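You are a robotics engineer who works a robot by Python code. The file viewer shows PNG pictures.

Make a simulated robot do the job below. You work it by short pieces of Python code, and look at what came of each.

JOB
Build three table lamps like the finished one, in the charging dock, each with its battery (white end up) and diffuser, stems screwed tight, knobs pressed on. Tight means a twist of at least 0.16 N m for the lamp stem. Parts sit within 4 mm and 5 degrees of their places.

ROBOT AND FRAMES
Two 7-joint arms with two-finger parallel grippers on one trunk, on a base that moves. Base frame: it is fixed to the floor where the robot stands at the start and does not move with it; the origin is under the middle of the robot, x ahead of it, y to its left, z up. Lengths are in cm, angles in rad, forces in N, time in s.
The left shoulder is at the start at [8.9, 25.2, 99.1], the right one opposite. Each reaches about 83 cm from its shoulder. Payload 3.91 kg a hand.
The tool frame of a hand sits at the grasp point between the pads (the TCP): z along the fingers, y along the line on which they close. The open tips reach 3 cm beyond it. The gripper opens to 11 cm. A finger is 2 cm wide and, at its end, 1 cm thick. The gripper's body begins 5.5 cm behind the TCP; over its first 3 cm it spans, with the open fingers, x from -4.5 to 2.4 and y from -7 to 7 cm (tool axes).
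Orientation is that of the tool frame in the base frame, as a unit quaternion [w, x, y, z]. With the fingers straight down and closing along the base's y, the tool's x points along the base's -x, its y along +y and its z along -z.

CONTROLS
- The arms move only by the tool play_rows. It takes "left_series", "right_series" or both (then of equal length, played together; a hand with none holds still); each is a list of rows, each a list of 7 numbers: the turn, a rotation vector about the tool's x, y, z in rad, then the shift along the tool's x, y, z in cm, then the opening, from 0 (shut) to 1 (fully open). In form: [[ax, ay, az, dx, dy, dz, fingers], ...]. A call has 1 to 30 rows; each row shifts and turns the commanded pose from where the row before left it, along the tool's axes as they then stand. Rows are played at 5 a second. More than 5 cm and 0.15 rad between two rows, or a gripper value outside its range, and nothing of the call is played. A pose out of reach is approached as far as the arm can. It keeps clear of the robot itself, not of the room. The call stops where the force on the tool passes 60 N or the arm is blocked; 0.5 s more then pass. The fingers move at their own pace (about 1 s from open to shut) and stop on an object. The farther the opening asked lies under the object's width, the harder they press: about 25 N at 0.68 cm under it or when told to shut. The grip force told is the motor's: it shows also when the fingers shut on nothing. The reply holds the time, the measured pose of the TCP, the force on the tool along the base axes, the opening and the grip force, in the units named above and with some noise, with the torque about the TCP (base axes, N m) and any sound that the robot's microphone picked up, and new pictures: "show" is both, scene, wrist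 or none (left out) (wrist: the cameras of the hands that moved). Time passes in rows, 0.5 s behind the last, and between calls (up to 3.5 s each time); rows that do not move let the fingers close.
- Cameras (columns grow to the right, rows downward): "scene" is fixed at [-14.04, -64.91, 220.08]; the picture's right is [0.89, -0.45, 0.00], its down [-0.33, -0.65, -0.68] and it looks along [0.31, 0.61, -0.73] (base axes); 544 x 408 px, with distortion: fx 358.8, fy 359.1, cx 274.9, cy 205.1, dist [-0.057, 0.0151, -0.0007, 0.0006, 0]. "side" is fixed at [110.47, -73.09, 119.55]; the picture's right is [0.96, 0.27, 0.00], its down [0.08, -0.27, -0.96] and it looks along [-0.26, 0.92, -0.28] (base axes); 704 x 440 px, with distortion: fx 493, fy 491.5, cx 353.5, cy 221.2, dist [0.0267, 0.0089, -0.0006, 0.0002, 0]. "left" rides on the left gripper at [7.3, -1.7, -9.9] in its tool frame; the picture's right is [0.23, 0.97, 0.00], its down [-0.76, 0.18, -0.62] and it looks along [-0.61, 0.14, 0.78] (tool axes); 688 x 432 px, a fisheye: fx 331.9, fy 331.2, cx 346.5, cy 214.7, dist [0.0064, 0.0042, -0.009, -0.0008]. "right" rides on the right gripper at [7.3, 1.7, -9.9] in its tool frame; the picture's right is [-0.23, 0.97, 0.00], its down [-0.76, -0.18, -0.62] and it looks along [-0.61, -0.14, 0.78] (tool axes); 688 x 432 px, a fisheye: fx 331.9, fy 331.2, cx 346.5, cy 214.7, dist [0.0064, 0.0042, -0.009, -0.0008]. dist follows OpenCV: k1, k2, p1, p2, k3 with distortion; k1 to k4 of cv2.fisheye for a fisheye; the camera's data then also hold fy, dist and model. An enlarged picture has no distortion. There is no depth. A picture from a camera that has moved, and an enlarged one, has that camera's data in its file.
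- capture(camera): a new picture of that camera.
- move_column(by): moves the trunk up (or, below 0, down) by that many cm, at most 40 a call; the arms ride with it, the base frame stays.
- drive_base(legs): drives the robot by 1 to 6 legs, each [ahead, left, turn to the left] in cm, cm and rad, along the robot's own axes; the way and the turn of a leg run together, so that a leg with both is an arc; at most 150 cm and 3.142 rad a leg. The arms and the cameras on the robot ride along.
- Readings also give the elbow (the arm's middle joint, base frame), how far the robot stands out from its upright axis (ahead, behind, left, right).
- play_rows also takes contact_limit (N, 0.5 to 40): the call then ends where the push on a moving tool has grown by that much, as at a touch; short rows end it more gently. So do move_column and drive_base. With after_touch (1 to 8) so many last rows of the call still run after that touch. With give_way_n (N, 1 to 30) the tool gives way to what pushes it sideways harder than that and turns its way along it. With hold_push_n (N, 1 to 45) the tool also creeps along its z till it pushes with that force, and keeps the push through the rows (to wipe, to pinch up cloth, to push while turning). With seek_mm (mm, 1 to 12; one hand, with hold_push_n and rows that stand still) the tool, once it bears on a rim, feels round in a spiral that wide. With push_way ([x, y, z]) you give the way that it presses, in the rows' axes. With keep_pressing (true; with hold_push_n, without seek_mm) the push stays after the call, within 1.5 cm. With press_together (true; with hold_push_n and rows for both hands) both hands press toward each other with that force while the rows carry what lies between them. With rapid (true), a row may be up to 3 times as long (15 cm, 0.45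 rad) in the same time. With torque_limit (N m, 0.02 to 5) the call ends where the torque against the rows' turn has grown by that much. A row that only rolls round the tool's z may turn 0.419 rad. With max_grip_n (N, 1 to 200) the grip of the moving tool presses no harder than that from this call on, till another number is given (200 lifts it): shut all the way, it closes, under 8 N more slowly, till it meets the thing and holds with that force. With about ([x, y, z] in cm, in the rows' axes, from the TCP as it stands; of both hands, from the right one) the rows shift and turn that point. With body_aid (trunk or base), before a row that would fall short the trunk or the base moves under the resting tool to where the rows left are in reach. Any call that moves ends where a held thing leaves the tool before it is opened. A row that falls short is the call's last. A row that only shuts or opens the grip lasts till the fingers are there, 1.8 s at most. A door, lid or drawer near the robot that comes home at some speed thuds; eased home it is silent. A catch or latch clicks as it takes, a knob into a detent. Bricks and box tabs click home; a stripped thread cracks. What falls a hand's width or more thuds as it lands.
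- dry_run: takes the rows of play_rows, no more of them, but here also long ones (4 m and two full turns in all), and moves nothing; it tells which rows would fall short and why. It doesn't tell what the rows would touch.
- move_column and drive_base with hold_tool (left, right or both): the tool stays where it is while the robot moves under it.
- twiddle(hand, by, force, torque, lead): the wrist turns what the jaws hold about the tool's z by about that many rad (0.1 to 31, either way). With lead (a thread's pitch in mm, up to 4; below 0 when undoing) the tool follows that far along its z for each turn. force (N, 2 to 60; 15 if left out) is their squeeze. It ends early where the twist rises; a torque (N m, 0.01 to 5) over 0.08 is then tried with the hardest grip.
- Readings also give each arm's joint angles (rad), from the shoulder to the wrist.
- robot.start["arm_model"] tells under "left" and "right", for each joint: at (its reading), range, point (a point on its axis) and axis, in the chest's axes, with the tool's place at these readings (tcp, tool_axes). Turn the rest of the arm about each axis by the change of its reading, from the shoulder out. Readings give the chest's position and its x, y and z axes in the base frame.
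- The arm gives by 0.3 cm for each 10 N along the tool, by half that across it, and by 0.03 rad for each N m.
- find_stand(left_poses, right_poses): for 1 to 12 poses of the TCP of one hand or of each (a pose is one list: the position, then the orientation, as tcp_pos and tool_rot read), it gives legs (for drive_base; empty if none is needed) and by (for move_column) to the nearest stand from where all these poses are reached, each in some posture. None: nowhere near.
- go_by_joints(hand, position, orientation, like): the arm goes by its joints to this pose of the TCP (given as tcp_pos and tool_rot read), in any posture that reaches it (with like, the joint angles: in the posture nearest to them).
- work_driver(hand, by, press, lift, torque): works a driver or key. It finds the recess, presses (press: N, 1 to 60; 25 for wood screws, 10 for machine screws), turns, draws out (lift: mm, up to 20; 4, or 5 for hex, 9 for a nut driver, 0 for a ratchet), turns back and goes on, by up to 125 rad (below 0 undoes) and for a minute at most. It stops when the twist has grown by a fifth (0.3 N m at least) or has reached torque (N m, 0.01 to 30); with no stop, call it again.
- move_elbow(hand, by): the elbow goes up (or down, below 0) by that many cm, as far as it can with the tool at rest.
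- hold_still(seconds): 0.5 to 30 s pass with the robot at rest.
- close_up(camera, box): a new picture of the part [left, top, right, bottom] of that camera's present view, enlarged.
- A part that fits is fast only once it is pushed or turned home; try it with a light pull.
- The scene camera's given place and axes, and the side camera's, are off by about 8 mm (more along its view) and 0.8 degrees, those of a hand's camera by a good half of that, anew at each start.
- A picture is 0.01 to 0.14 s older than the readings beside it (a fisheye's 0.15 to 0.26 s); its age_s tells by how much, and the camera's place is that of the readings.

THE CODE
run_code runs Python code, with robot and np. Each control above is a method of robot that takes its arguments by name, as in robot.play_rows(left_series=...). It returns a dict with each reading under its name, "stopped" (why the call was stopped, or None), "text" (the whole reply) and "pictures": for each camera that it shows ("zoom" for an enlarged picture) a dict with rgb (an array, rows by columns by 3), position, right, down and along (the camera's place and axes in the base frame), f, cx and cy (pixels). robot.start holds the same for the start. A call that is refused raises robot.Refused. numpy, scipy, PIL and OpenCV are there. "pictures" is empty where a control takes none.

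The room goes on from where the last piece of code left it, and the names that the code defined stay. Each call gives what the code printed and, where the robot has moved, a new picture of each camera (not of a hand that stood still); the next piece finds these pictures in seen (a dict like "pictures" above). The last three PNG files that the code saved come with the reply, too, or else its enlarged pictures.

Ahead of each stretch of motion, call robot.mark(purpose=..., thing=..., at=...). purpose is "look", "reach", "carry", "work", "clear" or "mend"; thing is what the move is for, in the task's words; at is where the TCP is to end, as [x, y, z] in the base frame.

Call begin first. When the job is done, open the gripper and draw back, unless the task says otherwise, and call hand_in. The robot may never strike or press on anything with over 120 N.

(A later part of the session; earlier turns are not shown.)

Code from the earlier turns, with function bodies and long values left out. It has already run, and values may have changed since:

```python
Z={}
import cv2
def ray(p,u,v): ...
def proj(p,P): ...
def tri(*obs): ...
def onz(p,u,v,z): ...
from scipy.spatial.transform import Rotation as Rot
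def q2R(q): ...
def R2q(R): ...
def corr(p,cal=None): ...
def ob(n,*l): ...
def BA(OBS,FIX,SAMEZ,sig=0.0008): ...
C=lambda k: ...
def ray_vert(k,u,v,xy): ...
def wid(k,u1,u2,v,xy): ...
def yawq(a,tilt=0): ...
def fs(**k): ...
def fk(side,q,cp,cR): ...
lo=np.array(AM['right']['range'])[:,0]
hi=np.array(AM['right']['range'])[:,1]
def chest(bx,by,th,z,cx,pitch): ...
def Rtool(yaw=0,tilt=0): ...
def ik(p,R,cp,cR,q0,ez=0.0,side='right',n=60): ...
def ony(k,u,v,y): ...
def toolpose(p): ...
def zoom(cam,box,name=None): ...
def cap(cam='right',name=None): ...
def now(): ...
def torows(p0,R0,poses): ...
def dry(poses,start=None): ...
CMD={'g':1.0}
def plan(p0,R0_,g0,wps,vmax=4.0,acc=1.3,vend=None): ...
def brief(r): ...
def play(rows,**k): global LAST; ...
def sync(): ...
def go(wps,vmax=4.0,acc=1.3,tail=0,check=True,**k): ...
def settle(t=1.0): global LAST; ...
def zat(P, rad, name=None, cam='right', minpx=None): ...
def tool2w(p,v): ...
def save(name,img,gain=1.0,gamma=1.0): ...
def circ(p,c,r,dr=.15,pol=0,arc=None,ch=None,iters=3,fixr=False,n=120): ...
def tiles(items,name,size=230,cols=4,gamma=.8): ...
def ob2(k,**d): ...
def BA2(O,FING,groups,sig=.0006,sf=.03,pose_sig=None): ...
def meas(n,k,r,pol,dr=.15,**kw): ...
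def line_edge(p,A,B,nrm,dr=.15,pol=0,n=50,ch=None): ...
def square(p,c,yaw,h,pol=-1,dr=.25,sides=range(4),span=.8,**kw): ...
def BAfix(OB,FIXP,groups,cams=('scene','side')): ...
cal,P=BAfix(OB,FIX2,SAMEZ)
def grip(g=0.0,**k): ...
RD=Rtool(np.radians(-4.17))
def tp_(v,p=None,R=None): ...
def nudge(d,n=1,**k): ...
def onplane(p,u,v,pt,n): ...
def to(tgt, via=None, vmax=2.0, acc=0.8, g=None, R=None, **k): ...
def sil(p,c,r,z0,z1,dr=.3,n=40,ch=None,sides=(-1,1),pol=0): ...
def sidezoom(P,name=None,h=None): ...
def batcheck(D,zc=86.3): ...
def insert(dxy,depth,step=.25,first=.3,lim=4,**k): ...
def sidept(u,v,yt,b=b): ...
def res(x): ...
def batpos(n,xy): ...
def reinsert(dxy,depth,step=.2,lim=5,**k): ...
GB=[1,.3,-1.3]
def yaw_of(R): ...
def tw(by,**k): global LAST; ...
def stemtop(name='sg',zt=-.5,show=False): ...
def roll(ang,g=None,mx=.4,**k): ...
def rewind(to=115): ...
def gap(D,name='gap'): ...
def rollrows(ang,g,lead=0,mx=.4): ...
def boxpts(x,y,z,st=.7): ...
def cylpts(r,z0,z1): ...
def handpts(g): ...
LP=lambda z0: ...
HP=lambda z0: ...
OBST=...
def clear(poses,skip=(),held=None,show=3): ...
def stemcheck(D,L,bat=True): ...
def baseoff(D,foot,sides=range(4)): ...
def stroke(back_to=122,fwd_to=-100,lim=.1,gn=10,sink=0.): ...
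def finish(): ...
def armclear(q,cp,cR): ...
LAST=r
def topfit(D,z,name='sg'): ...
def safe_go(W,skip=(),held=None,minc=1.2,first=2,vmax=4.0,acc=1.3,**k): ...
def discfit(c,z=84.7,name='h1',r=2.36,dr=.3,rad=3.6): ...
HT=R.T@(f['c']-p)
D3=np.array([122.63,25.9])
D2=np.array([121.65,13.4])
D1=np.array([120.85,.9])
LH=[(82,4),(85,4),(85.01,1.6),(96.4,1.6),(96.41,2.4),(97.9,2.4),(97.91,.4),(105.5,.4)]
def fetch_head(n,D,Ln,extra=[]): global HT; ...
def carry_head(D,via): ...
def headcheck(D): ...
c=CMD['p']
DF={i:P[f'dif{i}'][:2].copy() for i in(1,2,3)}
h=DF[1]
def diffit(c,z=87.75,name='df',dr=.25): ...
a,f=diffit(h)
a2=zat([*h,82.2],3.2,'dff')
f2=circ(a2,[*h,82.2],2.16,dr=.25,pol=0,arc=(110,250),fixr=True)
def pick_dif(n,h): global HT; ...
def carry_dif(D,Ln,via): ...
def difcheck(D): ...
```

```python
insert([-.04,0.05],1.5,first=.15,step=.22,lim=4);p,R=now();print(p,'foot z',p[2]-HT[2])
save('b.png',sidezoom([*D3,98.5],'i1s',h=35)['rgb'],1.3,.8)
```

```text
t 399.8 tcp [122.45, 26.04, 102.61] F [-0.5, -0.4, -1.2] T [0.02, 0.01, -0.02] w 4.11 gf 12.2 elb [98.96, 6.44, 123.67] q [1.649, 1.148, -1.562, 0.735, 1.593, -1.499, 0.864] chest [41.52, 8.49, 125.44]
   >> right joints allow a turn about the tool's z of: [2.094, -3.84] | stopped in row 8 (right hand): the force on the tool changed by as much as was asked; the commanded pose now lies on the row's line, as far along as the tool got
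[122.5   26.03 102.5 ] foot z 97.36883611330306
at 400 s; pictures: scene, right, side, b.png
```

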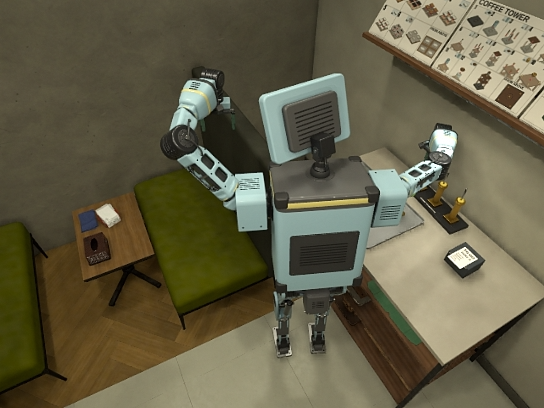

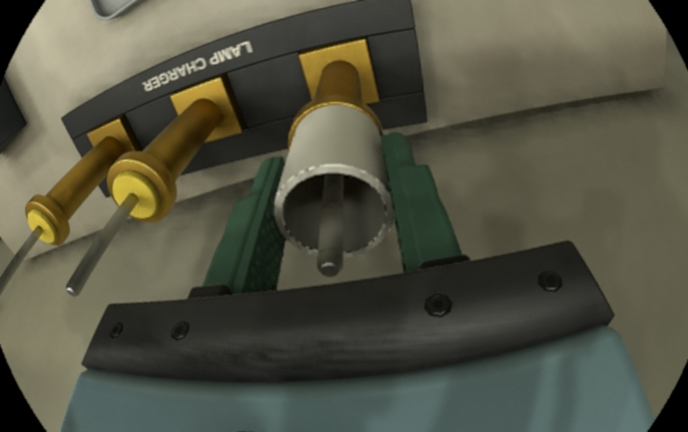

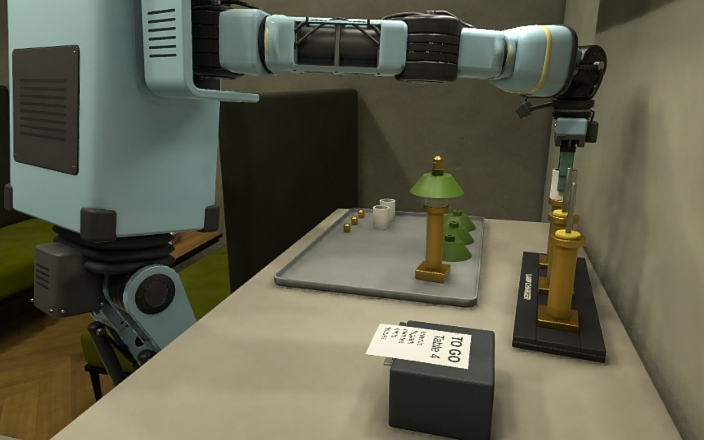

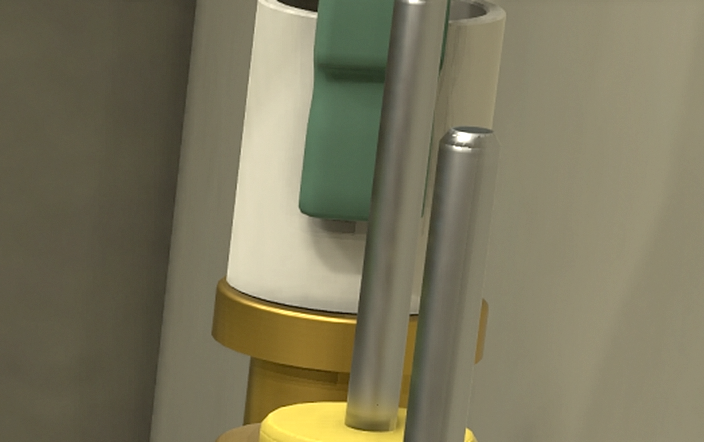

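```python
LD=[(82,4),(85,4),(85.01,1.6),(96.4,1.6),(96.41,2.4),(97.4,2.4),(97.41,2.17),(103,2.17),(103.01,.4),(105.5,.4)]
def fetch_dif(n,D,Ln,extra):
    OBST[Ln]=(D,LD)
    robot.mark(purpose='clear',thing='diffuser',at=[D[0]-4,D[1],105])
    grip(.53);c=CMD['p'];h=DF[n]
    robot.mark(purpose='reach',thing='diffuser',at=[*h,87.3])
    safe_go([(c+[-4,.3,2.8],RD,.53)]+extra+[([h[0]+2,h[1]-1.2,97.5],),([*h,92.3],)],skip=[f'df{n}'],minc=.6)
    settle(.5);a,f=diffit(h);assert f['frac']>.55 and abs(f['r']-1.84)<.05
    pick_dif(n,f['c'][:2])
fetch_dif(2,D3,'L3',[([101,38,105],)])
carry_dif(D2,'L2',[([90,43,104],),([108,28,114],)]);d,ds=difcheck(D2)
```

```text
t 400.3 tcp [122.63, 25.98, 102.66] F [0.3, 1.0, 0.0] T [0.02, -0.01, 0.01] w 5.82 gf 0.0 elb [98.96, 6.44, 123.67] q [1.649, 1.147, -1.56, 0.728, 1.593, -1.499, 0.859] chest [41.53, 8.49, 125.44]
   >> right joints allow a turn about the tool's z of: [2.094, -3.84]
clear [('df3', 2.3, [82, 47, 92]), ('L3', 3.0, [117, 27, 105]), ('kn1', 7.1, [82, 47, 92]), ('kn2', 7.5, [82, 47, 92])]
rows 17 arm clear 7.2
t 404.0 tcp [82.47, 47.36, 92.03] F [0.4, -0.2, 1.0] T [-0.01, 0.01, 0.02] w 5.82 gf 0.0 elb [93.13, 19.05, 118.29] q [1.484, 0.7, -1.621, 1.497, 1.393, -1.354, 2.1] chest [41.5, 8.44, 125.49]
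   >> right joints allow a turn about the tool's z of: [0.873, -5.061]
at [82.48 47.47 92.1 ] err [ 0.    0.02 -0.2 ] rot err [-0.26 -0.17  0.29] F [-0.2, 0.2, -1.1] w 5.82
dif [82.39 47.61 87.75] 1.845 0.91
t 406.0 tcp [82.33, 47.46, 87.25] F [-0.2, -0.2, -0.2] T [0.02, 0.02, -0.01] w 5.82 gf 0.0 elb [92.41, 20.05, 116.0] q [1.421, 0.661, -1.656, 1.421, 1.358, -1.267, 2.082] chest [41.52, 8.48, 125.45]
   >> right joints allow a turn about the tool's z of: [0.873, -5.061]
dif [82.31 47.66 87.75] 1.95 0.39
in tool [ 0.06  0.24 -0.44]
t 407.5 tcp [82.33, 47.39, 87.22] F [-1.0, -0.4, 0.1] T [0.02, 0.02, 0.01] w 4.23 gf 12.2 elb [91.94, 19.72, 116.07] q [1.421, 0.66, -1.656, 1.421, 1.356, -1.267, 2.084] chest [41.52, 8.47, 125.45]
   >> right joints allow a turn about the tool's z of: [0.873, -5.061]
clear [('L2', 0.8, [122, 13, 104]), ('df3', 3.9, [83, 47, 94]), ('wall', 4.8, [122, 13, 104]), ('kn2', 6.4, [83, 47, 94])]
rows 22 arm clear 6.0
t 412.3 tcp [121.77, 13.52, 104.27] F [1.0, 0.1, 0.1] T [-0.06, 0.03, -0.01] w 4.23 gf 11.9 elb [98.33, -6.56, 125.11] q [1.576, 1.534, -1.477, 1.133, 1.587, -1.515, 0.876] chest [41.54, 8.42, 125.61]
   >> right joints allow a turn about the tool's z of: [2.094, -3.84]
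at [121.59  13.54 104.25] err [-0.11  0.14  0.4 ] rot err [-0.2  -0.21  0.25] F [0.3, 0.0, 0.0] w 4.23
hand: model [121.56  13.53  99.15] foot [121.73  13.49  99.15] 0.98 disc [121.56  13.4   97.42] 1.0 d [-0.16 -0.08] side: d 0.06
at 413 s; pictures: scene, right, side, t.png, b.png
```

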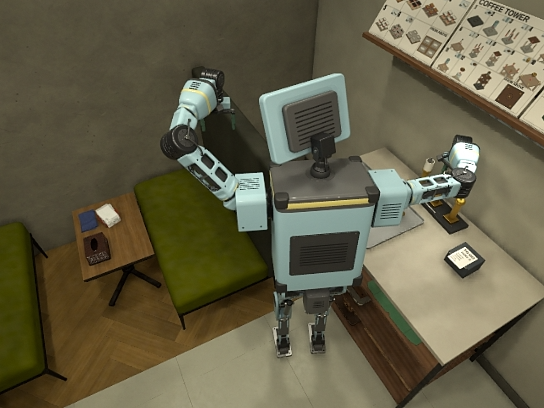

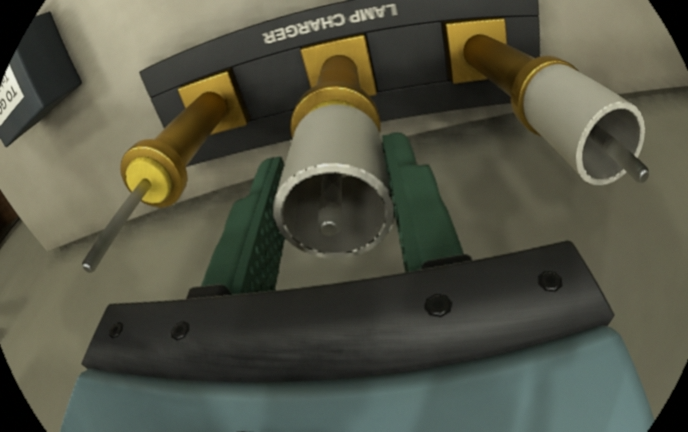

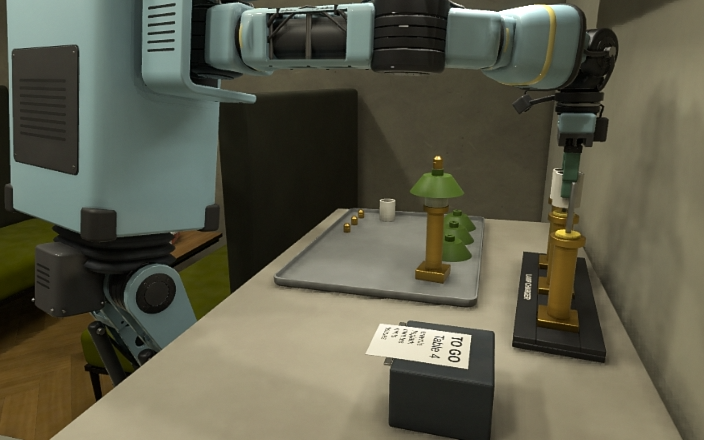

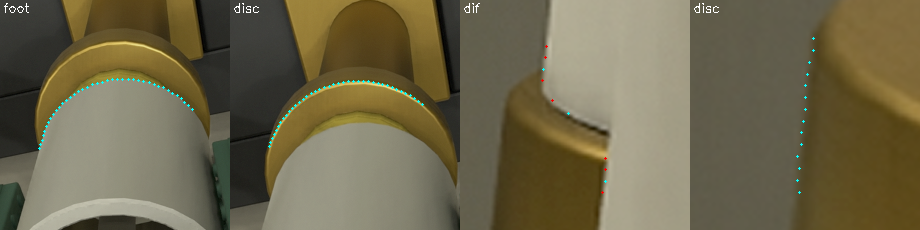

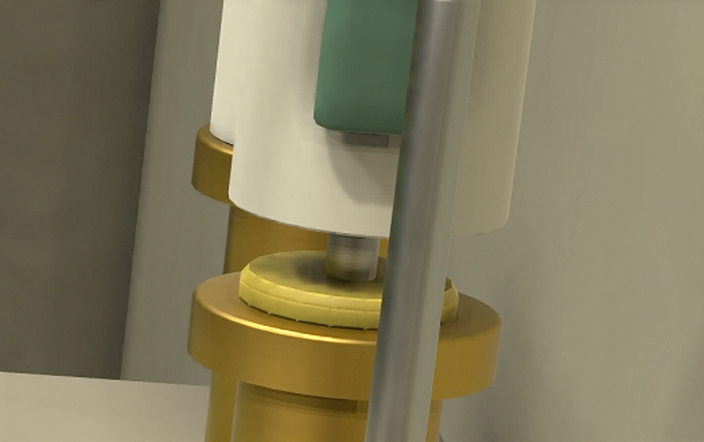

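```python
insert([-.19,-.06],2.1,first=.3,step=.25,lim=4);p,R=now();print(p,'foot z',p[2]-HT[2])
save('b.png',sidezoom([*D2,98.5],'i1s',h=35)['rgb'],1.3,.8)
```

```text
t 415.1 tcp [121.59, 13.38, 102.56] F [-0.3, -0.3, -0.3] T [0.01, 0.02, 0.01] w 4.23 gf 12.2 elb [97.94, -6.51, 124.55] q [1.541, 1.536, -1.494, 1.136, 1.607, -1.466, 0.878] chest [41.54, 8.43, 125.6]
   >> right joints allow a turn about the tool's z of: [2.094, -3.84] | stopped in row 8 (right hand): the force on the tool changed by as much as was asked; the commanded pose now lies on the row's line, as far along as the tool got
[121.52  13.34 102.59] foot z 97.47882694846379
at 415 s; pictures: scene, right, side, b.png
```

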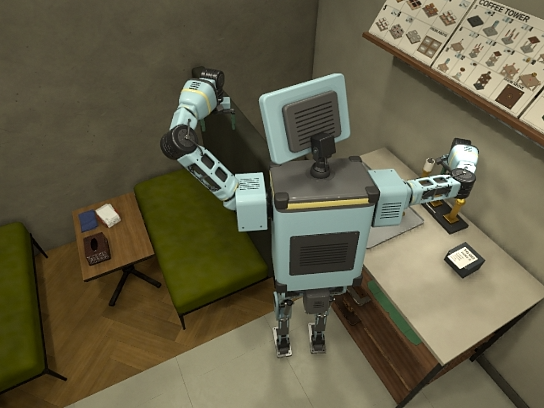

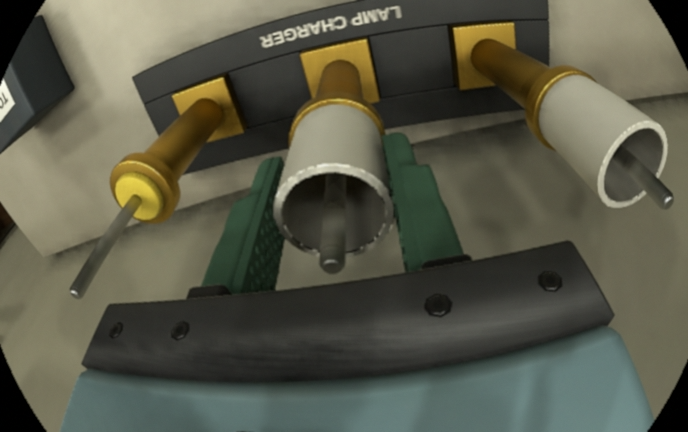

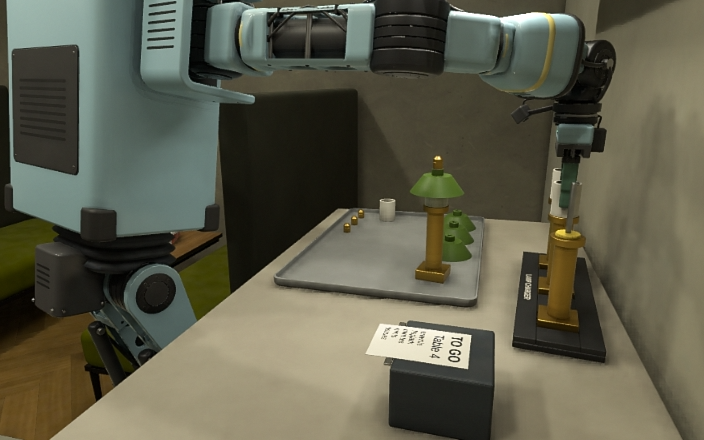

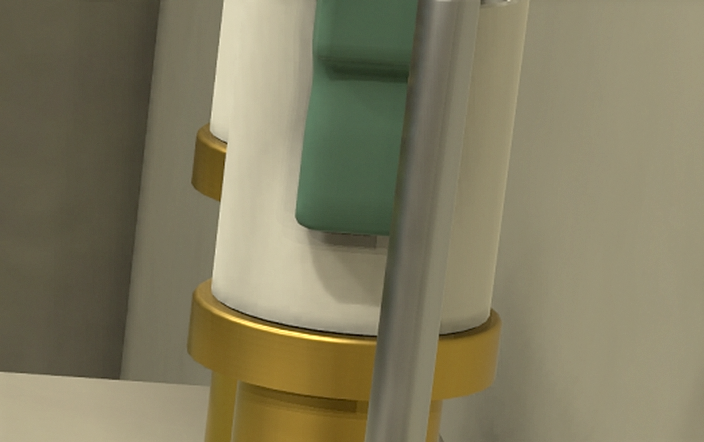

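```python
fetch_dif(3,D2,'L2',[([112,23,110],),([99,42,106],)])
carry_dif(D1,'L1',[([90,49,104],),([106,26,114.5],),([113,8,114.5],)]);d,ds=difcheck(D1)
```

```text
t 415.6 tcp [121.59, 13.38, 102.56] F [-0.1, 0.5, -0.4] T [0.04, 0.02, 0.0] w 5.85 gf 0.0 elb [98.28, -6.33, 124.44] q [1.539, 1.536, -1.494, 1.136, 1.607, -1.464, 0.878] chest [41.54, 8.43, 125.61]
   >> right joints allow a turn about the tool's z of: [2.094, -3.84]
clear [('L2', 2.7, [117, 14, 106]), ('L3', 6.5, [115, 17, 108]), ('kn3', 7.4, [82, 55, 92]), ('kn2', 7.5, [82, 55, 92])]
rows 21 arm clear 9.5
t 420.2 tcp [82.21, 55.49, 92.05] F [-0.1, -0.6, 0.1] T [-0.01, 0.01, 0.01] w 5.85 gf 0.1 elb [87.13, 25.76, 116.73] q [1.45, 0.436, -1.497, 1.052, 1.368, -1.408, 1.902] chest [41.54, 8.43, 125.61]
   >> right joints allow a turn about the tool's z of: [1.047, -4.887]
at [82.11 55.4  92.11] err [-0.31 -0.07 -0.19] rot err [-0.18 -0.18  0.18] F [-0.3, 0.1, 0.3] w 5.85
dif [82.25 55.41 87.75] 1.841 0.9
t 422.3 tcp [82.35, 55.29, 87.16] F [-0.2, 0.1, -0.4] T [0.01, 0.0, 0.0] w 5.85 gf 0.0 elb [85.64, 25.9, 114.43] q [1.372, 0.389, -1.499, 0.944, 1.335, -1.33, 1.85] chest [41.54, 8.42, 125.61]
   >> right joints allow a turn about the tool's z of: [1.222, -4.712]
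dif [82.31 55.59 87.75] 1.819 0.61
in tool [ 0.14  0.19 -0.63]
t 423.7 tcp [82.51, 55.39, 87.23] F [-0.8, -0.5, 0.2] T [0.03, 0.0, 0.0] w 4.27 gf 12.8 elb [85.43, 25.85, 114.5] q [1.374, 0.393, -1.497, 0.949, 1.333, -1.332, 1.852] chest [41.54, 8.42, 125.61]
   >> right joints allow a turn about the tool's z of: [1.222, -4.712]
clear [('L1', 0.9, [121, 1, 104]), ('wall', 5.5, [121, 1, 104]), ('L2', 6.3, [121, 1, 104]), ('kn3', 6.6, [83, 55, 94])]
rows 26 arm clear 9.6
t 429.4 tcp [121.19, 1.02, 103.86] F [0.1, -0.3, 0.6] T [0.0, 0.0, 0.02] w 4.27 gf 12.4 elb [94.87, -15.08, 125.84] q [1.663, 1.806, -1.609, 1.25, 1.613, -1.477, 0.717] chest [41.53, 8.4, 125.63]
   >> right joints allow a turn about the tool's z of: [2.269, -3.665]
at [121.31   1.1  103.88] err [0.32 0.2  0.2 ] rot err [-0.18 -0.16  0.35] F [-0.4, 0.9, 0.6] w 4.27
hand: model [121.18   1.09  98.95] foot [121.23   1.08  98.95] 0.98 disc [121.04   0.98  97.42] 1.0 d [-0.19 -0.1 ] side: d -0.387
at 430 s; pictures: scene, right, side, t.png, b.png
```

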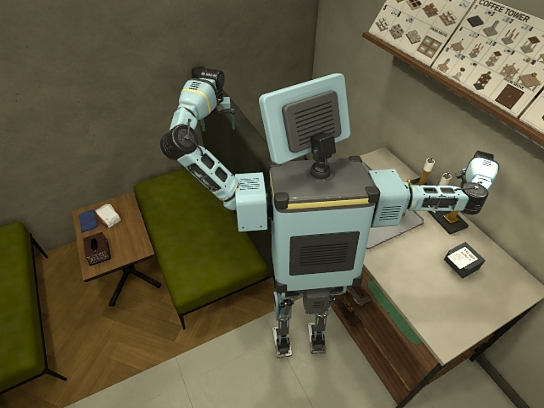

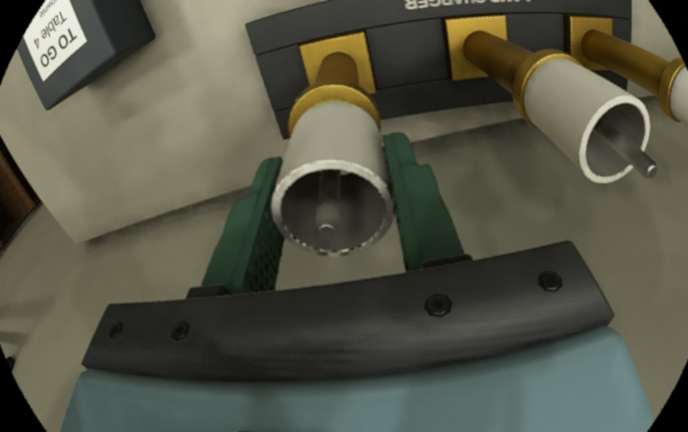

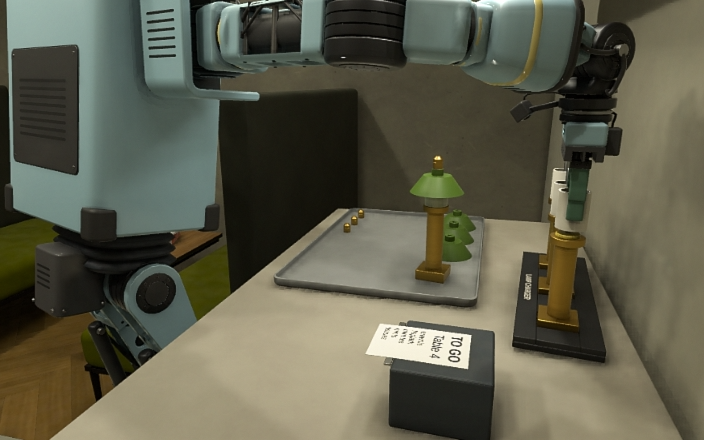

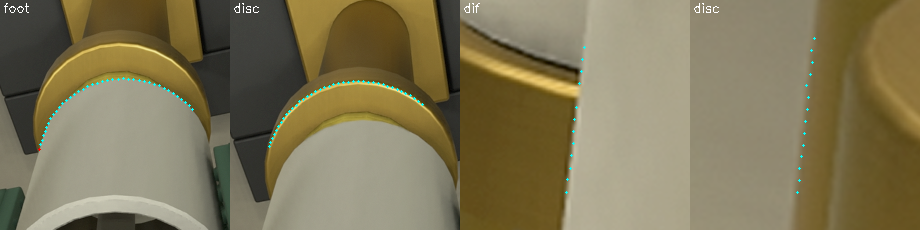

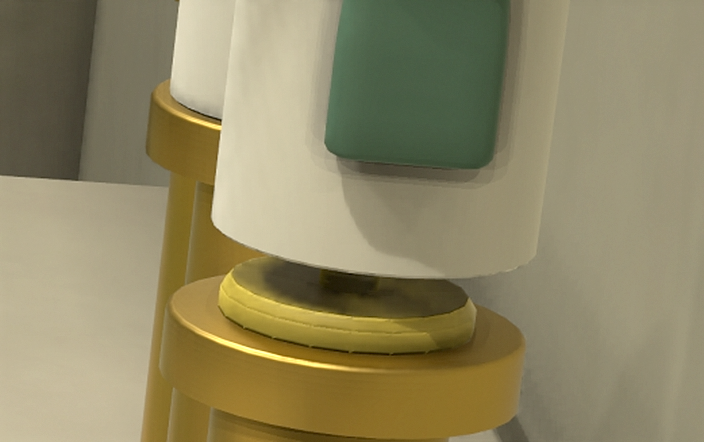

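```python
print(CMD, HT, OBST.keys())
print(LH,LD)
print(now())
```

```text
{'g': 0.0, 'p': array([120.99,   0.9 , 103.67]), 'R': array([[-1.  ,  0.07,  0.  ],
       [ 0.07,  1.  ,  0.  ],
       [ 0.  ,  0.  , -1.  ]])} [0.14 0.   4.92] dict_keys(['lamp', 'L3', 'L2', 'L1', 'sh1', 'sh2', 'sh3', 'kn1', 'kn2', 'kn3'])
[(82, 4), (85, 4), (85.01, 1.6), (96.4, 1.6), (96.41, 2.4), (97.9, 2.4), (97.91, 0.4), (105.5, 0.4)] [(82, 4), (85, 4), (85.01, 1.6), (96.4, 1.6), (96.41, 2.4), (97.4, 2.4), (97.41, 2.17), (103, 2.17), (103.01, 0.4), (105.5, 0.4)]
(array([121.31,   1.1 , 103.88]), array([[-1.  ,  0.07,  0.  ],
       [ 0.07,  1.  , -0.  ],
       [-0.  , -0.  , -1.  ]]))
at 430 s; pictures: none, as the robot has not moved
```

```python
robot.mark(purpose='carry',thing='diffuser',at=[121.1,1.0,102.3])
r=insert([-.22,-.07],1.9,first=.3,step=.25,lim=4)
p,R=now();print(p,'foot z',p[2]-HT[2],r['stopped'])
b=sidezoom([*D1,99],'x',h=40);save('b.png',b['rgb'],1.3,.8)
a=zat([*D1,97.5],4.5,'y');save('a.png',a['rgb'],1.3,.8)
```

```text
t 432.0 tcp [120.84, 0.87, 102.52] F [-0.1, -0.7, 0.9] T [0.04, -0.01, 0.02] w 4.27 gf 12.3 elb [95.05, -15.21, 125.61] q [1.649, 1.815, -1.641, 1.267, 1.628, -1.435, 0.724] chest [41.53, 8.41, 125.62]
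   >> right joints allow a turn about the tool's z of: [2.269, -3.665] | stopped in row 7 (right hand): the force on the tool changed by as much as was asked; the commanded pose now lies on the row's line, as far along as the tool got
[120.9    0.92 102.58] foot z 97.66050618551805 stopped in row 7 (right hand): the force on the tool changed by as much as was asked; the commanded pose now lies on the row's line, as far along as the tool got
at 432 s; pictures: scene, right, side, b.png, a.png
```

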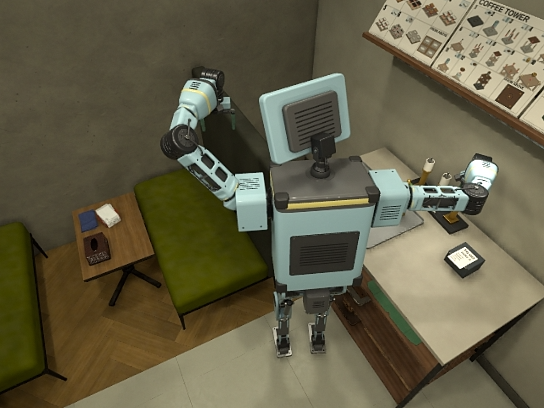

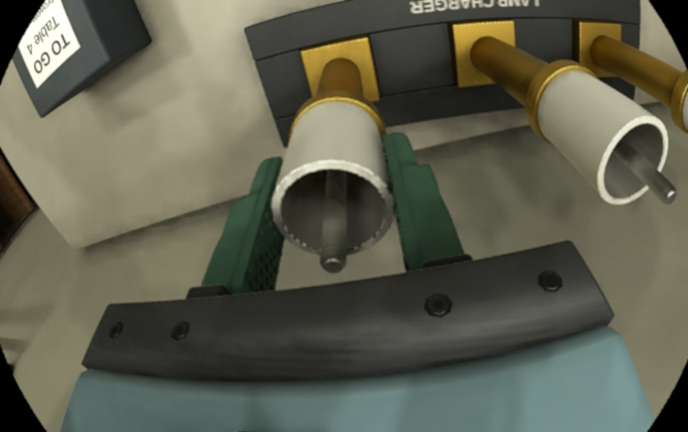

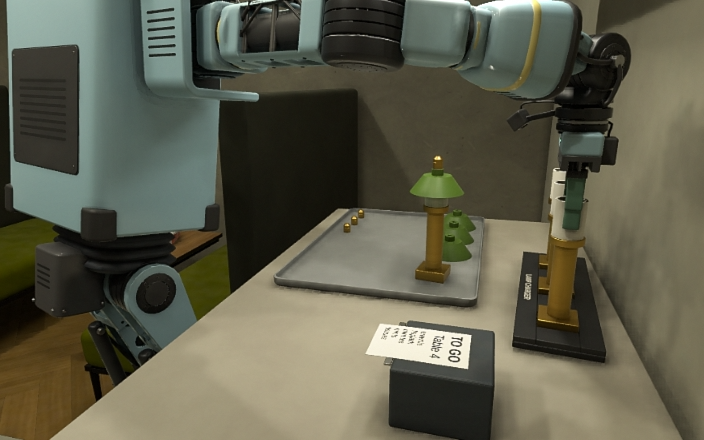

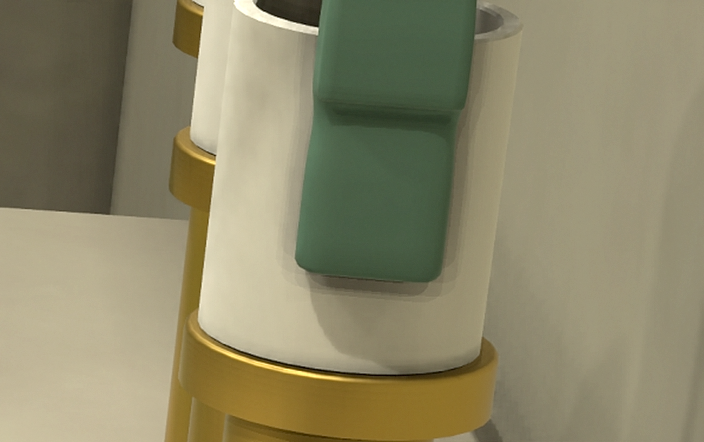

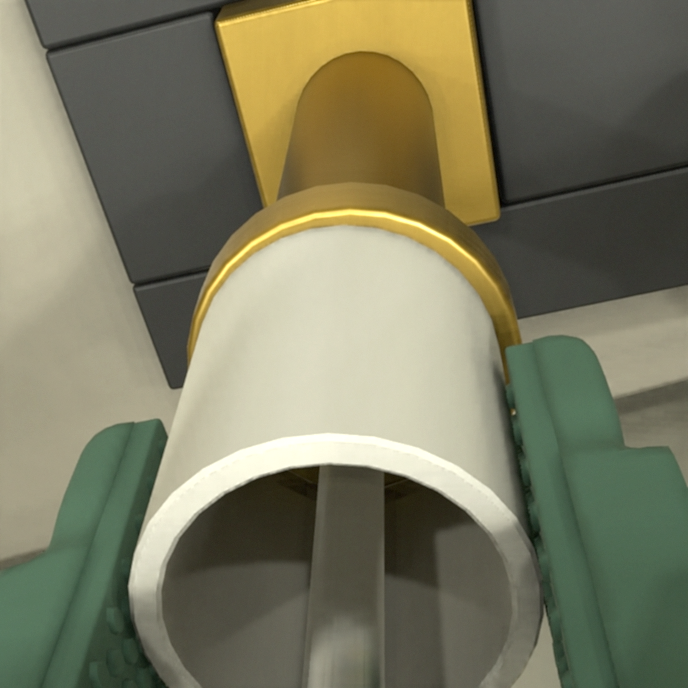

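```python
b=sidezoom([*D1,97.2],'x',h=22);save('b.png',b['rgb'],1.3,.8)
b2=sidezoom([*D1,102.5],'x2',h=30);save('c.png',b2['rgb'],1.3,.8)
print(difcheck(D1));save('b.png',b['rgb'],1.3,.8)
```

```text
hand: model [120.78   0.91  97.66] foot [120.82   0.89  97.66] 0.98 disc [120.92   0.95  97.42] 0.98 d [0.09 0.06] side: d -0.081
(array([0.09, 0.06]), -0.08103598556101176)
at 432 s; pictures: c.png, t.png, b.png
```

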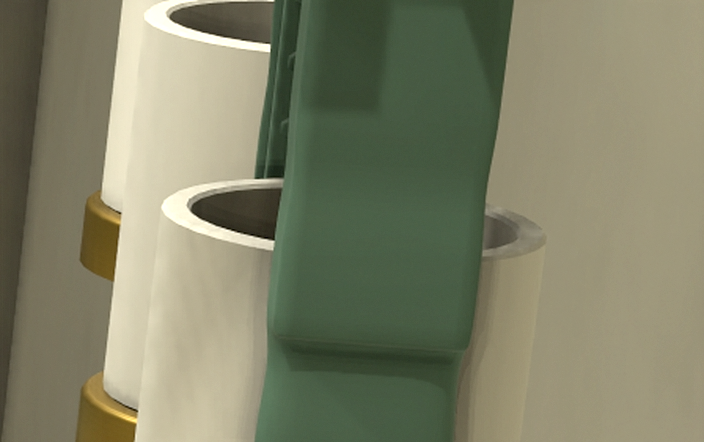

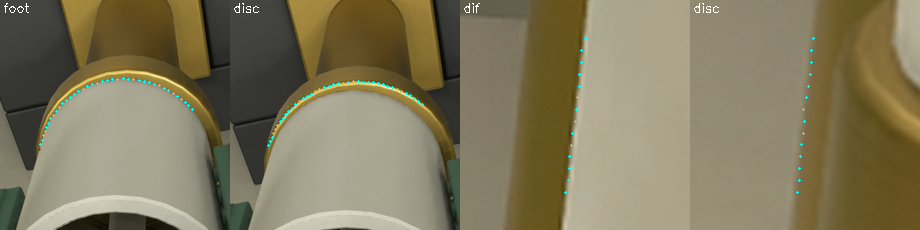

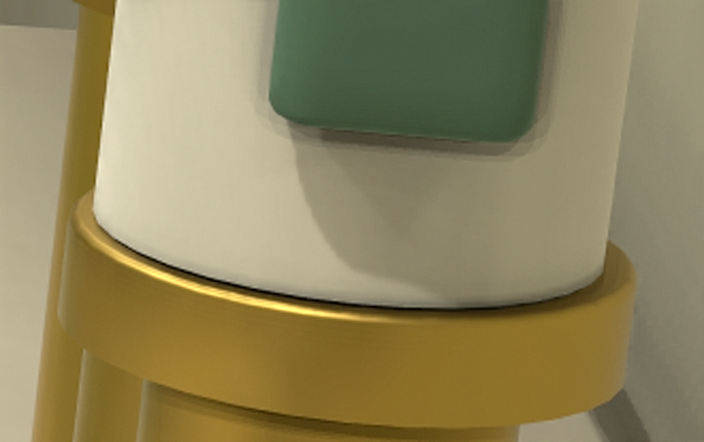

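```python
cp=np.array(LAST['chest position']);cR=np.array(LAST['chest axes']).T;q0=np.array(LAST['right_joint angles'])
print(cp,cR,[j['range'] for j in robot.start['arm_model']['right']['joints']] if 'joints' in robot.start['arm_model']['right'] else robot.start['arm_model']['right'].keys())
pts=fk('right',q0,cp,cR)[2];print(np.array(pts))
for k in ('sh1','sh2','sh3','kn1'):print(k,OBST[k])
print(LAST['text'])
```

```text
[ 41.53   8.41 125.62] [[ 0.35 -0.94  0.06]
 [ 0.92  0.35  0.15]
 [-0.16  0.    0.99]] dict_keys(['at', 'range', 'point', 'axis', 'slides', 'tcp', 'tool_axes'])
[[ 59.25   3.8  125.3 ]
 [ 65.79   1.32 125.3 ]
 [ 74.    -4.37 125.5 ]
 [ 94.84 -15.2  125.51]
 [104.4  -11.62 124.37]
 [120.82   0.99 121.54]
 [120.84   0.96 116.04]]
sh1 ([101.61, 31.69], [(82.2, 5), (85.5, 2.6), (85.51, 1.1), (86.7, 1.1)])
sh2 ([101.52, 42.68], [(82.2, 5), (85.5, 2.6), (85.51, 1.1), (86.7, 1.1)])
sh3 ([101.42, 53.67], [(82.2, 5), (85.5, 2.6), (85.51, 1.1), (86.7, 1.1)])
kn1 (array([75.01, 41.4 ]), [(82.2, 0.9), (84.6, 0.9)])
t: 432.0
left_tcp_pos: [21.24, 54.85, 138.39]
left_tool_rot: [0.0, -0.568, 0.823, -0.002]
left_wrist_force: [-1.1, -0.5, -0.3]
left_ft_torque: [0.01, 0.02, 0.02]
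left_gripper_width: 10.98
left_finger_force: 0.1
left_joint angles: [0.012, 2.405, 0.532, 1.641, 2.429, -1.731, 0.443]
left_elbow: [0.8, 32.73, 150.54]
right_tcp_pos: [120.84, 0.87, 102.52]
right_tool_rot: [0.002, 0.035, 0.999, -0.002]
right_wrist_force: [-0.1, -0.7, 0.9]
right_ft_torque: [0.04, -0.01, 0.02]
right_gripper_width: 4.27
right_finger_force: 12.3
right_joint angles: [1.649, 1.815, -1.641, 1.267, 1.628, -1.435, 0.724]
right_elbow: [95.05, -15.21, 125.61]
right joints allow a turn about the tool's z of: [2.269, -3.665]
trunk travel left (down, up): [-50.6, 0.8]
robot x, y, heading: [41.78, 9.6, 1.208]
stands out: [40.2, 28.0, 54.4, 81.9]
chest position: [41.53, 8.41, 125.62]
chest axes: [[0.3502, 0.9232, -0.1584], [-0.935, 0.3546, 0.0], [0.0562, 0.1481, 0.9874]]
stops so far: 1
stopped in row 7 (right hand): the force on the tool changed by as much as was asked; the commanded pose now lies on the row's line, as far along as the tool got
at 432 s; pictures: none, as the robot has not moved
```

```python
print(lo,hi)
Rd=Rtool(RD) if np.ndim(RD)==0 else RD
print(Rd)
def quat(R):
    x=Rot.from_matrix(R).as_quat();return [float(x[3]),*map(float,x[:3])]
for dz in (0,-3,-6,-10):
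    for nm,P in [('sh1',[101.61,31.69,88.9]),('sh2',[101.52,42.68,88.9]),('sh3',[101.42,53.67,88.9]),('L3',[*D3,112.5]),('L3',[*D3,106.6]),('L1',[*D1,106.6])]:
        q,e,er,pts=ik(np.array(P),Rd,cp+[0,0,dz],cR,q0,ez=.02)
        print(dz,nm,'e',round(e,2),round(er,3),'q',np.round(q,2),'d',round(np.linalg.norm(pts[5]-pts[1]),1),'elb',np.round(pts[3]),armclear(q,cp+[0,0,dz],cR)[0])
r=robot.find_stand(right_poses=[[101.42,53.67,88.9]+quat(Rd),[101.52,42.68,88.9]+quat(Rd),[*map(float,D3),112.5]+quat(Rd),[*map(float,D1),106.5]+quat(Rd),[75,41.4,86.5]+quat(Rd)])
print(r['text'][:600], {k:r[k] for k in r if k in('legs','by')})
```

```text
[-1.15 -0.4  -2.57  0.03 -2.86 -2.01 -3.  ] [2.97 2.57 2.57 2.51 2.86 2.01 3.  ]
[[-1.    0.07  0.  ]
 [ 0.07  1.    0.  ]
 [ 0.    0.   -1.  ]]
0 sh1 e 0.0 0.0 q [ 1.37  1.21 -1.63  1.54  1.45 -1.18  1.65] d 50.1 elb [ 99.   3. 120.] -0.2
0 sh2 e 0.0 0.0 q [ 1.43  0.87 -1.62  1.13  1.52 -1.23  1.55] d 57.4 elb [ 96.  14. 118.] 4.4
0 sh3 e 1.6 0.002 q [ 1.45  0.25 -1.5   0.06  1.56 -1.3   1.08] d 64.2 elb [ 82.  29. 116.] 16.3
0 L3 e 0.0 0.0 q [ 1.84  1.13 -1.5   0.69  1.47 -1.72  0.84] d 62.2 elb [ 99.   7. 127.] 16.3
0 L3 e 0.0 0.0 q [ 1.7   1.15 -1.51  0.73  1.53 -1.59  0.86] d 61.9 elb [ 99.   6. 125.] 14.0
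0 L1 e 0.0 0.0 q [ 1.29  1.84 -1.3   1.27  1.73 -1.46  0.72] d 55.1 elb [ 95. -15. 129.] 24.4
-3 sh1 e 0.0 0.0 q [ 1.43  1.24 -1.61  1.59  1.46 -1.24  1.65] d 49.1 elb [ 99.   3. 118.] -1.1
-3 sh2 e 0.0 0.0 q [ 1.49  0.9  -1.63  1.18  1.52 -1.29  1.57] d 56.5 elb [ 96.  14. 117.] 2.9
-3 sh3 e 0.84 0.004 q [ 1.48  0.4  -1.45  0.36  1.46 -1.36  1.24] d 64.0 elb [ 86.  27. 115.] 11.3
-3 L3 e 0.0 0.0 q [ 1.91  1.1  -1.49  0.65  1.43 -1.78  0.82] d 62.6 elb [ 98.   8. 126.] 14.5
-3 L3 e 0.0 0.0 q [ 1.77  1.14 -1.5   0.72  1.5  -1.65  0.86] d 62.0 elb [ 99.   6. 123.] 12.5
-3 L1 e 0.0 0.0 q [ 1.26  1.85 -1.19  1.27  1.71 -1.53  0.72] d 55.2 elb [ 95. -15. 126.] 24.0
-6 sh1 e 0.0 0.0 q [ 1.48  1.27 -1.6   1.63  1.48 -1.31  1.66] d 48.3 elb [ 99.   2. 116.] -2.0
-6 sh2 e 0.0 0.0 q [ 1.55  0.93 -1.63  1.23  1.54 -1.34  1.59] d 55.8 elb [ 97.  13. 115.] 1.5
-6 sh3 e 0.04 0.001 q [ 1.53  0.32 -1.37  0.19  1.4  -1.41  1.14] d 64.3 elb [ 84.  29. 113.] 13.3
-6 L3 e 0.0 0.0 q [ 1.97  1.05 -1.48  0.57  1.38 -1.83  0.78] d 63.1 elb [ 98.   9. 124.] 12.6
-6 L3 e 0.0 0.0 q [ 1.84  1.13 -1.5   0.69  1.47 -1.72  0.84] d 62.2 elb [ 99.   7. 121.] 10.9
-6 L1 e 0.0 0.0 q [ 1.2   1.86 -1.07  1.25  1.71 -1.61  0.72] d 55.4 elb [ 95. -15. 124.] 23.6
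-10 sh1 e 0.0 0.0 q [ 1.56  1.29 -1.58  1.67  1.51 -1.4   1.66] d 47.5 elb [ 99.   1. 113.] -3.3
-10 sh2 e 0.0 0.0 q [ 1.62  0.95 -1.63  1.27  1.56 -1.41  1.6 ] d 55.2 elb [ 97.  13. 113.] -0.4
-10 sh3 e 0.0 0.0 q [ 1.59  0.45 -1.49  0.45  1.49 -1.47  1.28] d 63.8 elb [ 88.  26. 111.] 8.7
-10 L3 e 0.0 0.0 q [ 2.05  0.94 -1.4   0.37  1.23 -1.9   0.67] d 64.0 elb [ 97.  12. 123.] 10.4
-10 L3 e 0.0 0.0 q [ 1.93  1.08 -1.49  0.62  1.41 -1.8   0.8 ] d 62.8 elb [ 98.   8. 119.] 8.6
-10 L1 e 0.0 0.0 q [ 1.09  1.86 -0.88  1.21  1.71 -1.7   0.7 ] d 56.0 elb [ 95. -15. 121.] 22.8
legs: []
by: -10.0 {'legs': [], 'by': -10.0}
at 432 s; pictures: scene, side
```

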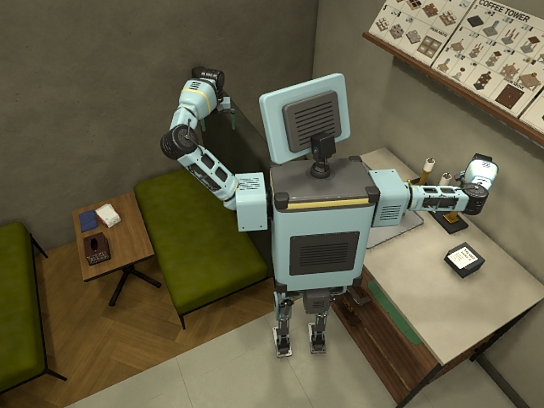

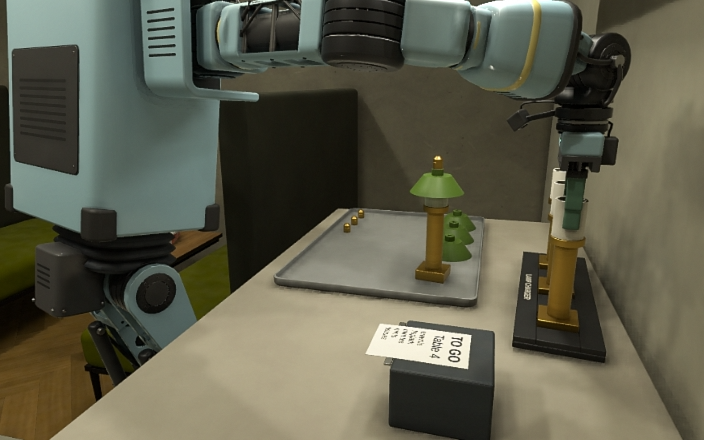

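```python
for nm,P in [('L1',[120.9,.9,102.6]),('L1up',[117,1.2,109]),('sh1h',[101.61,31.69,98]),('sh1',[101.61,31.69,88.9]),('sh2',[101.52,42.68,88.9]),('L3',[*D3,112.5]),('L2',[*D2,112.5])]:
    for ez in (0,.05,.15,.4):
        q,e,er,pts=ik(np.array(P),Rd,cp,cR,q0,ez=ez,n=100)
        print(nm,ez,'e',round(e,2),'q',np.round(q,2),'elb',np.round(pts[3]),armclear(q,cp,cR)[0])
def simpath(W,q,p0,R0,g0=.3,cpp=None):
    cpp=cp if cpp is None else cpp
    ps=plan(p0,R0,g0,W);mn=99
    for p_,R_,g_ in ps:
        q,e,er,pts=ik(p_,R_,cpp,cR,q,n=12);mn=min(mn,armclear(q,cpp,cR)[0])
    print('end elb',np.round(pts[3],1),'q',np.round(q,2),'min clear',mn,'e',round(e,2));return q
W=[([117,1.2,106],),([112,12,111],),([104,30,106],),([101.61,31.69,96],),([101.61,31.69,88.9],)]
for ez in (0,.05,.15,.4):
    q=ik(np.array([120.9,.9,102.6]),Rd,cp,cR,q0,ez=ez,n=100)[0] if ez else q0
    simpath(W,q,[120.9,.9,102.6],Rd)
```

```text
L1 0 e 0.0 q [ 1.3   1.82 -1.43  1.26  1.75 -1.35  0.71] elb [ 95. -15. 128.] 22.4
L1 0.05 e 0.0 q [ 0.86  1.85 -1.17  1.26  1.93 -1.22  0.68] elb [ 95. -13. 131.] 22.6
L1 0.15 e 0.0 q [ 0.21  1.98 -0.92  1.26  2.36 -0.99  0.51] elb [ 96.  -9. 137.] 22.7
L1 0.4 e 0.0 q [-0.03  2.07 -0.9   1.26  2.63 -0.91  0.37] elb [ 96.  -5. 138.] 22.6
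L1up 0 e 0.0 q [ 1.21  1.96 -1.23  1.48  1.77 -1.45  0.83] elb [ 93. -18. 131.] 24.6
L1up 0.05 e 0.0 q [ 0.66  2.07 -1.03  1.48  2.08 -1.19  0.73] elb [ 92. -14. 138.] 25.0
L1up 0.15 e 0.0 q [ 0.3   2.2  -0.99  1.48  2.42 -1.    0.55] elb [ 92.  -9. 143.] 25.1
L1up 0.4 e 0.0 q [ 0.11  2.27 -1.    1.48  2.66 -0.91  0.4 ] elb [ 92.  -6. 145.] 25.0
sh1h 0 e 0.0 q [ 1.42  1.28 -1.44  1.66  1.47 -1.42  1.66] elb [ 99.   1. 122.] 5.5
sh1h 0.05 e 0.0 q [ 1.64  1.28 -1.71  1.66  1.52 -1.35  1.66] elb [ 99.   2. 124.] 6.3
sh1h 0.15 e 0.0 q [ 1.96  1.25 -2.11  1.66  1.62 -1.24  1.66] elb [ 99.   2. 127.] 7.3
sh1h 0.4 e 0.0 q [ 2.27  1.14 -2.56  1.66  1.77 -1.08  1.64] elb [ 99.   4. 131.] 8.8
sh1 0 e 0.0 q [ 1.22  1.2  -1.43  1.54  1.39 -1.24  1.64] elb [ 98.   3. 119.] -0.9
sh1 0.05 e 0.0 q [ 1.44  1.2  -1.72  1.54  1.47 -1.15  1.65] elb [ 99.   4. 121.] 0.1
sh1 0.15 e 0.0 q [ 1.74  1.16 -2.13  1.54  1.59 -1.02  1.66] elb [ 99.   5. 124.] 1.5
sh1 0.4 e 0.0 q [ 2.01  1.04 -2.56  1.54  1.78 -0.84  1.63] elb [ 98.   8. 128.] 3.2
sh2 0 e 0.0 q [ 1.33  0.87 -1.43  1.13  1.41 -1.31  1.54] elb [ 96.  14. 116.] 2.9
sh2 0.05 e 0.0 q [ 1.5   0.87 -1.76  1.13  1.59 -1.18  1.55] elb [ 96.  15. 119.] 5.4
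sh2 0.15 e 0.0 q [ 1.7   0.81 -2.13  1.13  1.83 -1.04  1.53] elb [ 96.  16. 123.] 7.9
sh2 0.4 e 0.0 q [ 1.86  0.7  -2.52  1.13  2.14 -0.88  1.44] elb [ 94.  19. 126.] 10.2
L3 0 e 0.0 q [ 1.83  1.13 -1.47  0.69  1.45 -1.72  0.84] elb [ 99.   7. 127.] 16.2
L3 0.05 e 0.0 q [ 1.92  1.13 -1.66  0.69  1.56 -1.68  0.84] elb [ 99.   7. 128.] 17.0
L3 0.15 e 0.0 q [ 2.04  1.11 -1.94  0.69  1.73 -1.62  0.84] elb [ 98.   7. 130.] 18.2
L3 0.4 e 0.0 q [ 2.2   1.07 -2.34  0.69  1.98 -1.53  0.81] elb [ 98.   7. 132.] 19.8
L2 0 e 0.0 q [ 1.64  1.52 -1.26  1.12  1.47 -1.77  0.87] elb [ 98.  -6. 126.] 20.6
L2 0.05 e 0.0 q [ 1.7   1.52 -1.33  1.12  1.47 -1.76  0.87] elb [ 98.  -6. 126.] 20.6
L2 0.15 e 0.0 q [ 1.81  1.52 -1.44  1.12  1.48 -1.76  0.87] elb [ 98.  -6. 126.] 20.7
L2 0.4 e 0.0 q [ 2.03  1.52 -1.68  1.12  1.5  -1.75  0.87] elb [ 98.  -6. 126.] 20.8
end elb [ 98.7   3.3 119.8] q [ 1.35  1.21 -1.6   1.54  1.44 -1.19  1.65] min clear -0.3 e 0.0
end elb [ 95.6   1.5 110.1] q [ 0.64  1.03 -0.56  1.54  1.1  -1.54  1.53] min clear -4.5 e 0.0
end elb [ 94.1  16.8 133.9] q [-0.96  2.46  0.03  1.54  2.44 -0.49  1.29] min clear 5.9 e 0.0
end elb [ 92.8  18.7 134.5] q [-0.96  2.54 -0.06  1.54  2.67 -0.44  1.13] min clear 6.2 e 0.0
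at 432 s; pictures: none, as the robot has not moved
```

```python
OBST['L1']=(D1,LD)
robot.mark(purpose='clear',thing='diffuser',at=[114,12,112])
sync();grip(.53)
c=CMD['p'].copy()
safe_go([(c+[-4,.3,2.8],Rd,.53),([114.8,4.5,109.8],Rd,.5),([114,14,112],Rd,.45)],skip=('L1',))
settle(.5)
f=cap('right','rods');save('a.png',f['rgb'],1.2,.8)
```

```text
t 432.6 tcp [120.85, 0.92, 102.57] F [-0.1, -0.2, 1.6] T [0.0, 0.03, 0.0] w 5.87 gf 0.1 elb [94.69, -15.13, 125.65] q [1.648, 1.813, -1.641, 1.264, 1.628, -1.435, 0.726] chest [41.53, 8.41, 125.62]
   >> right joints allow a turn about the tool's z of: [2.269, -3.665]
clear [('L2', 6.3, [114, 7, 111]), ('wall', 10.2, [116, 2, 106])]
rows 9 arm clear 19.6
t 435.0 tcp [114.08, 14.09, 111.85] F [0.3, 0.0, 0.4] T [0.04, -0.01, -0.01] w 4.98 gf 0.1 elb [96.78, -11.05, 126.05] q [1.63, 1.696, -1.278, 1.55, 1.585, -1.733, 1.141] chest [41.75, 8.95, 125.05]
   >> right joints allow a turn about the tool's z of: [1.745, -4.014]
at [114.15  14.04 111.86] err [ 0.15  0.04 -0.14] rot err [ 0.3  -0.03 -0.15] F [0.7, -0.2, -0.7] w 4.98
at 436 s; pictures: scene, right, side, a.png
```

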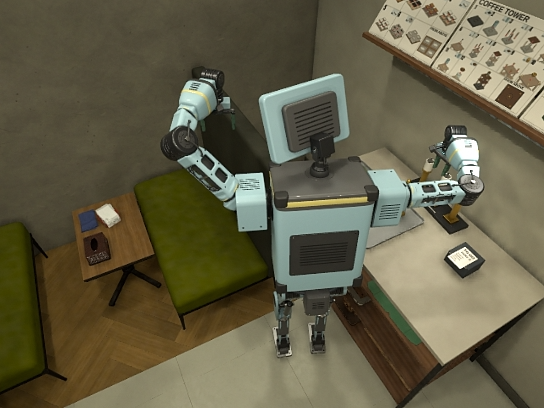

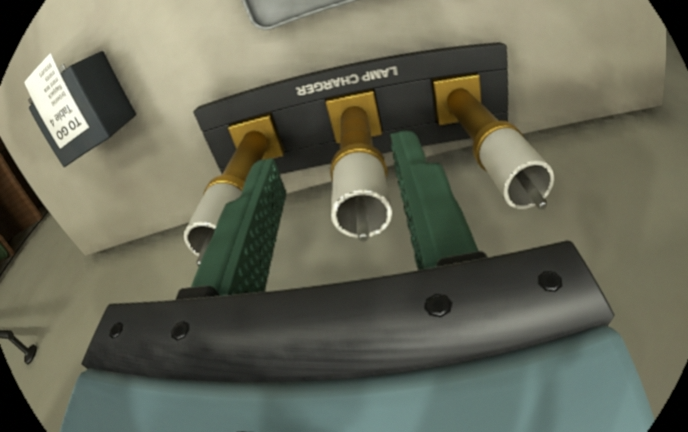

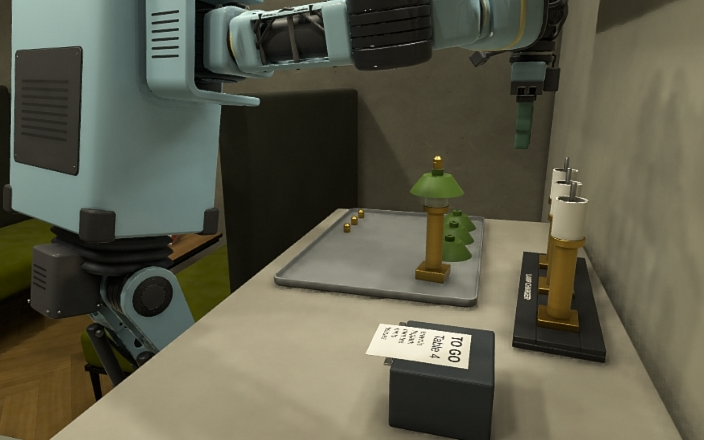

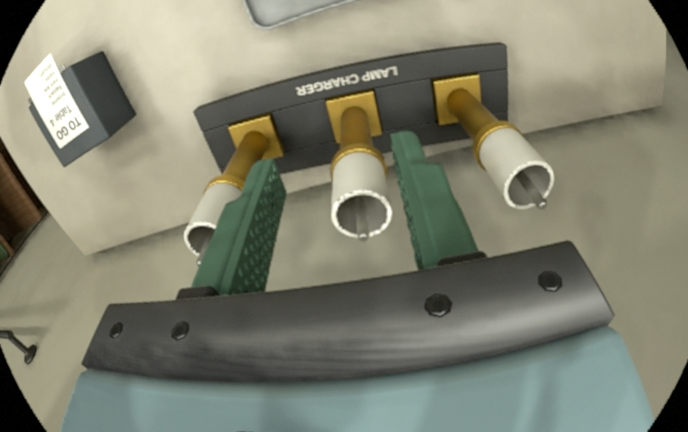

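```python
def repose(p,tp,tR):
    q=dict(p);M=tR@p['tR'].T;q['position']=tp+M@(np.array(p['position'])-p['tp'])
    for a in('right','down','along'): q[a]=M@np.array(p[a])
    q['tp'],q['tR']=tp,tR;return q
tp,tR=now();ims=[];sm=[]
for i,D in enumerate([D1,D2,D3]):
    a=repose(zat([*D,104],3.2),tp,tR);Z['rt%d'%(i+1)]=a
    b=repose(zat([*D,85],5),tp,tR);Z['rb%d'%(i+1)]=b
    s=sidezoom([*D,104],'rs%d'%(i+1),h=25)
    ims.append(cv2.resize(a['rgb'],(460,460)));sm.append(cv2.resize(s['rgb'],(460,288)))
    print(a['rgb'].shape)
save('a.png',np.hstack(ims),1.2,.8);save('b.png',np.hstack(sm),1.3,.8)
```

```text
(688, 688, 3)
(688, 688, 3)
(688, 688, 3)
at 436 s; pictures: a.png, b.png
```

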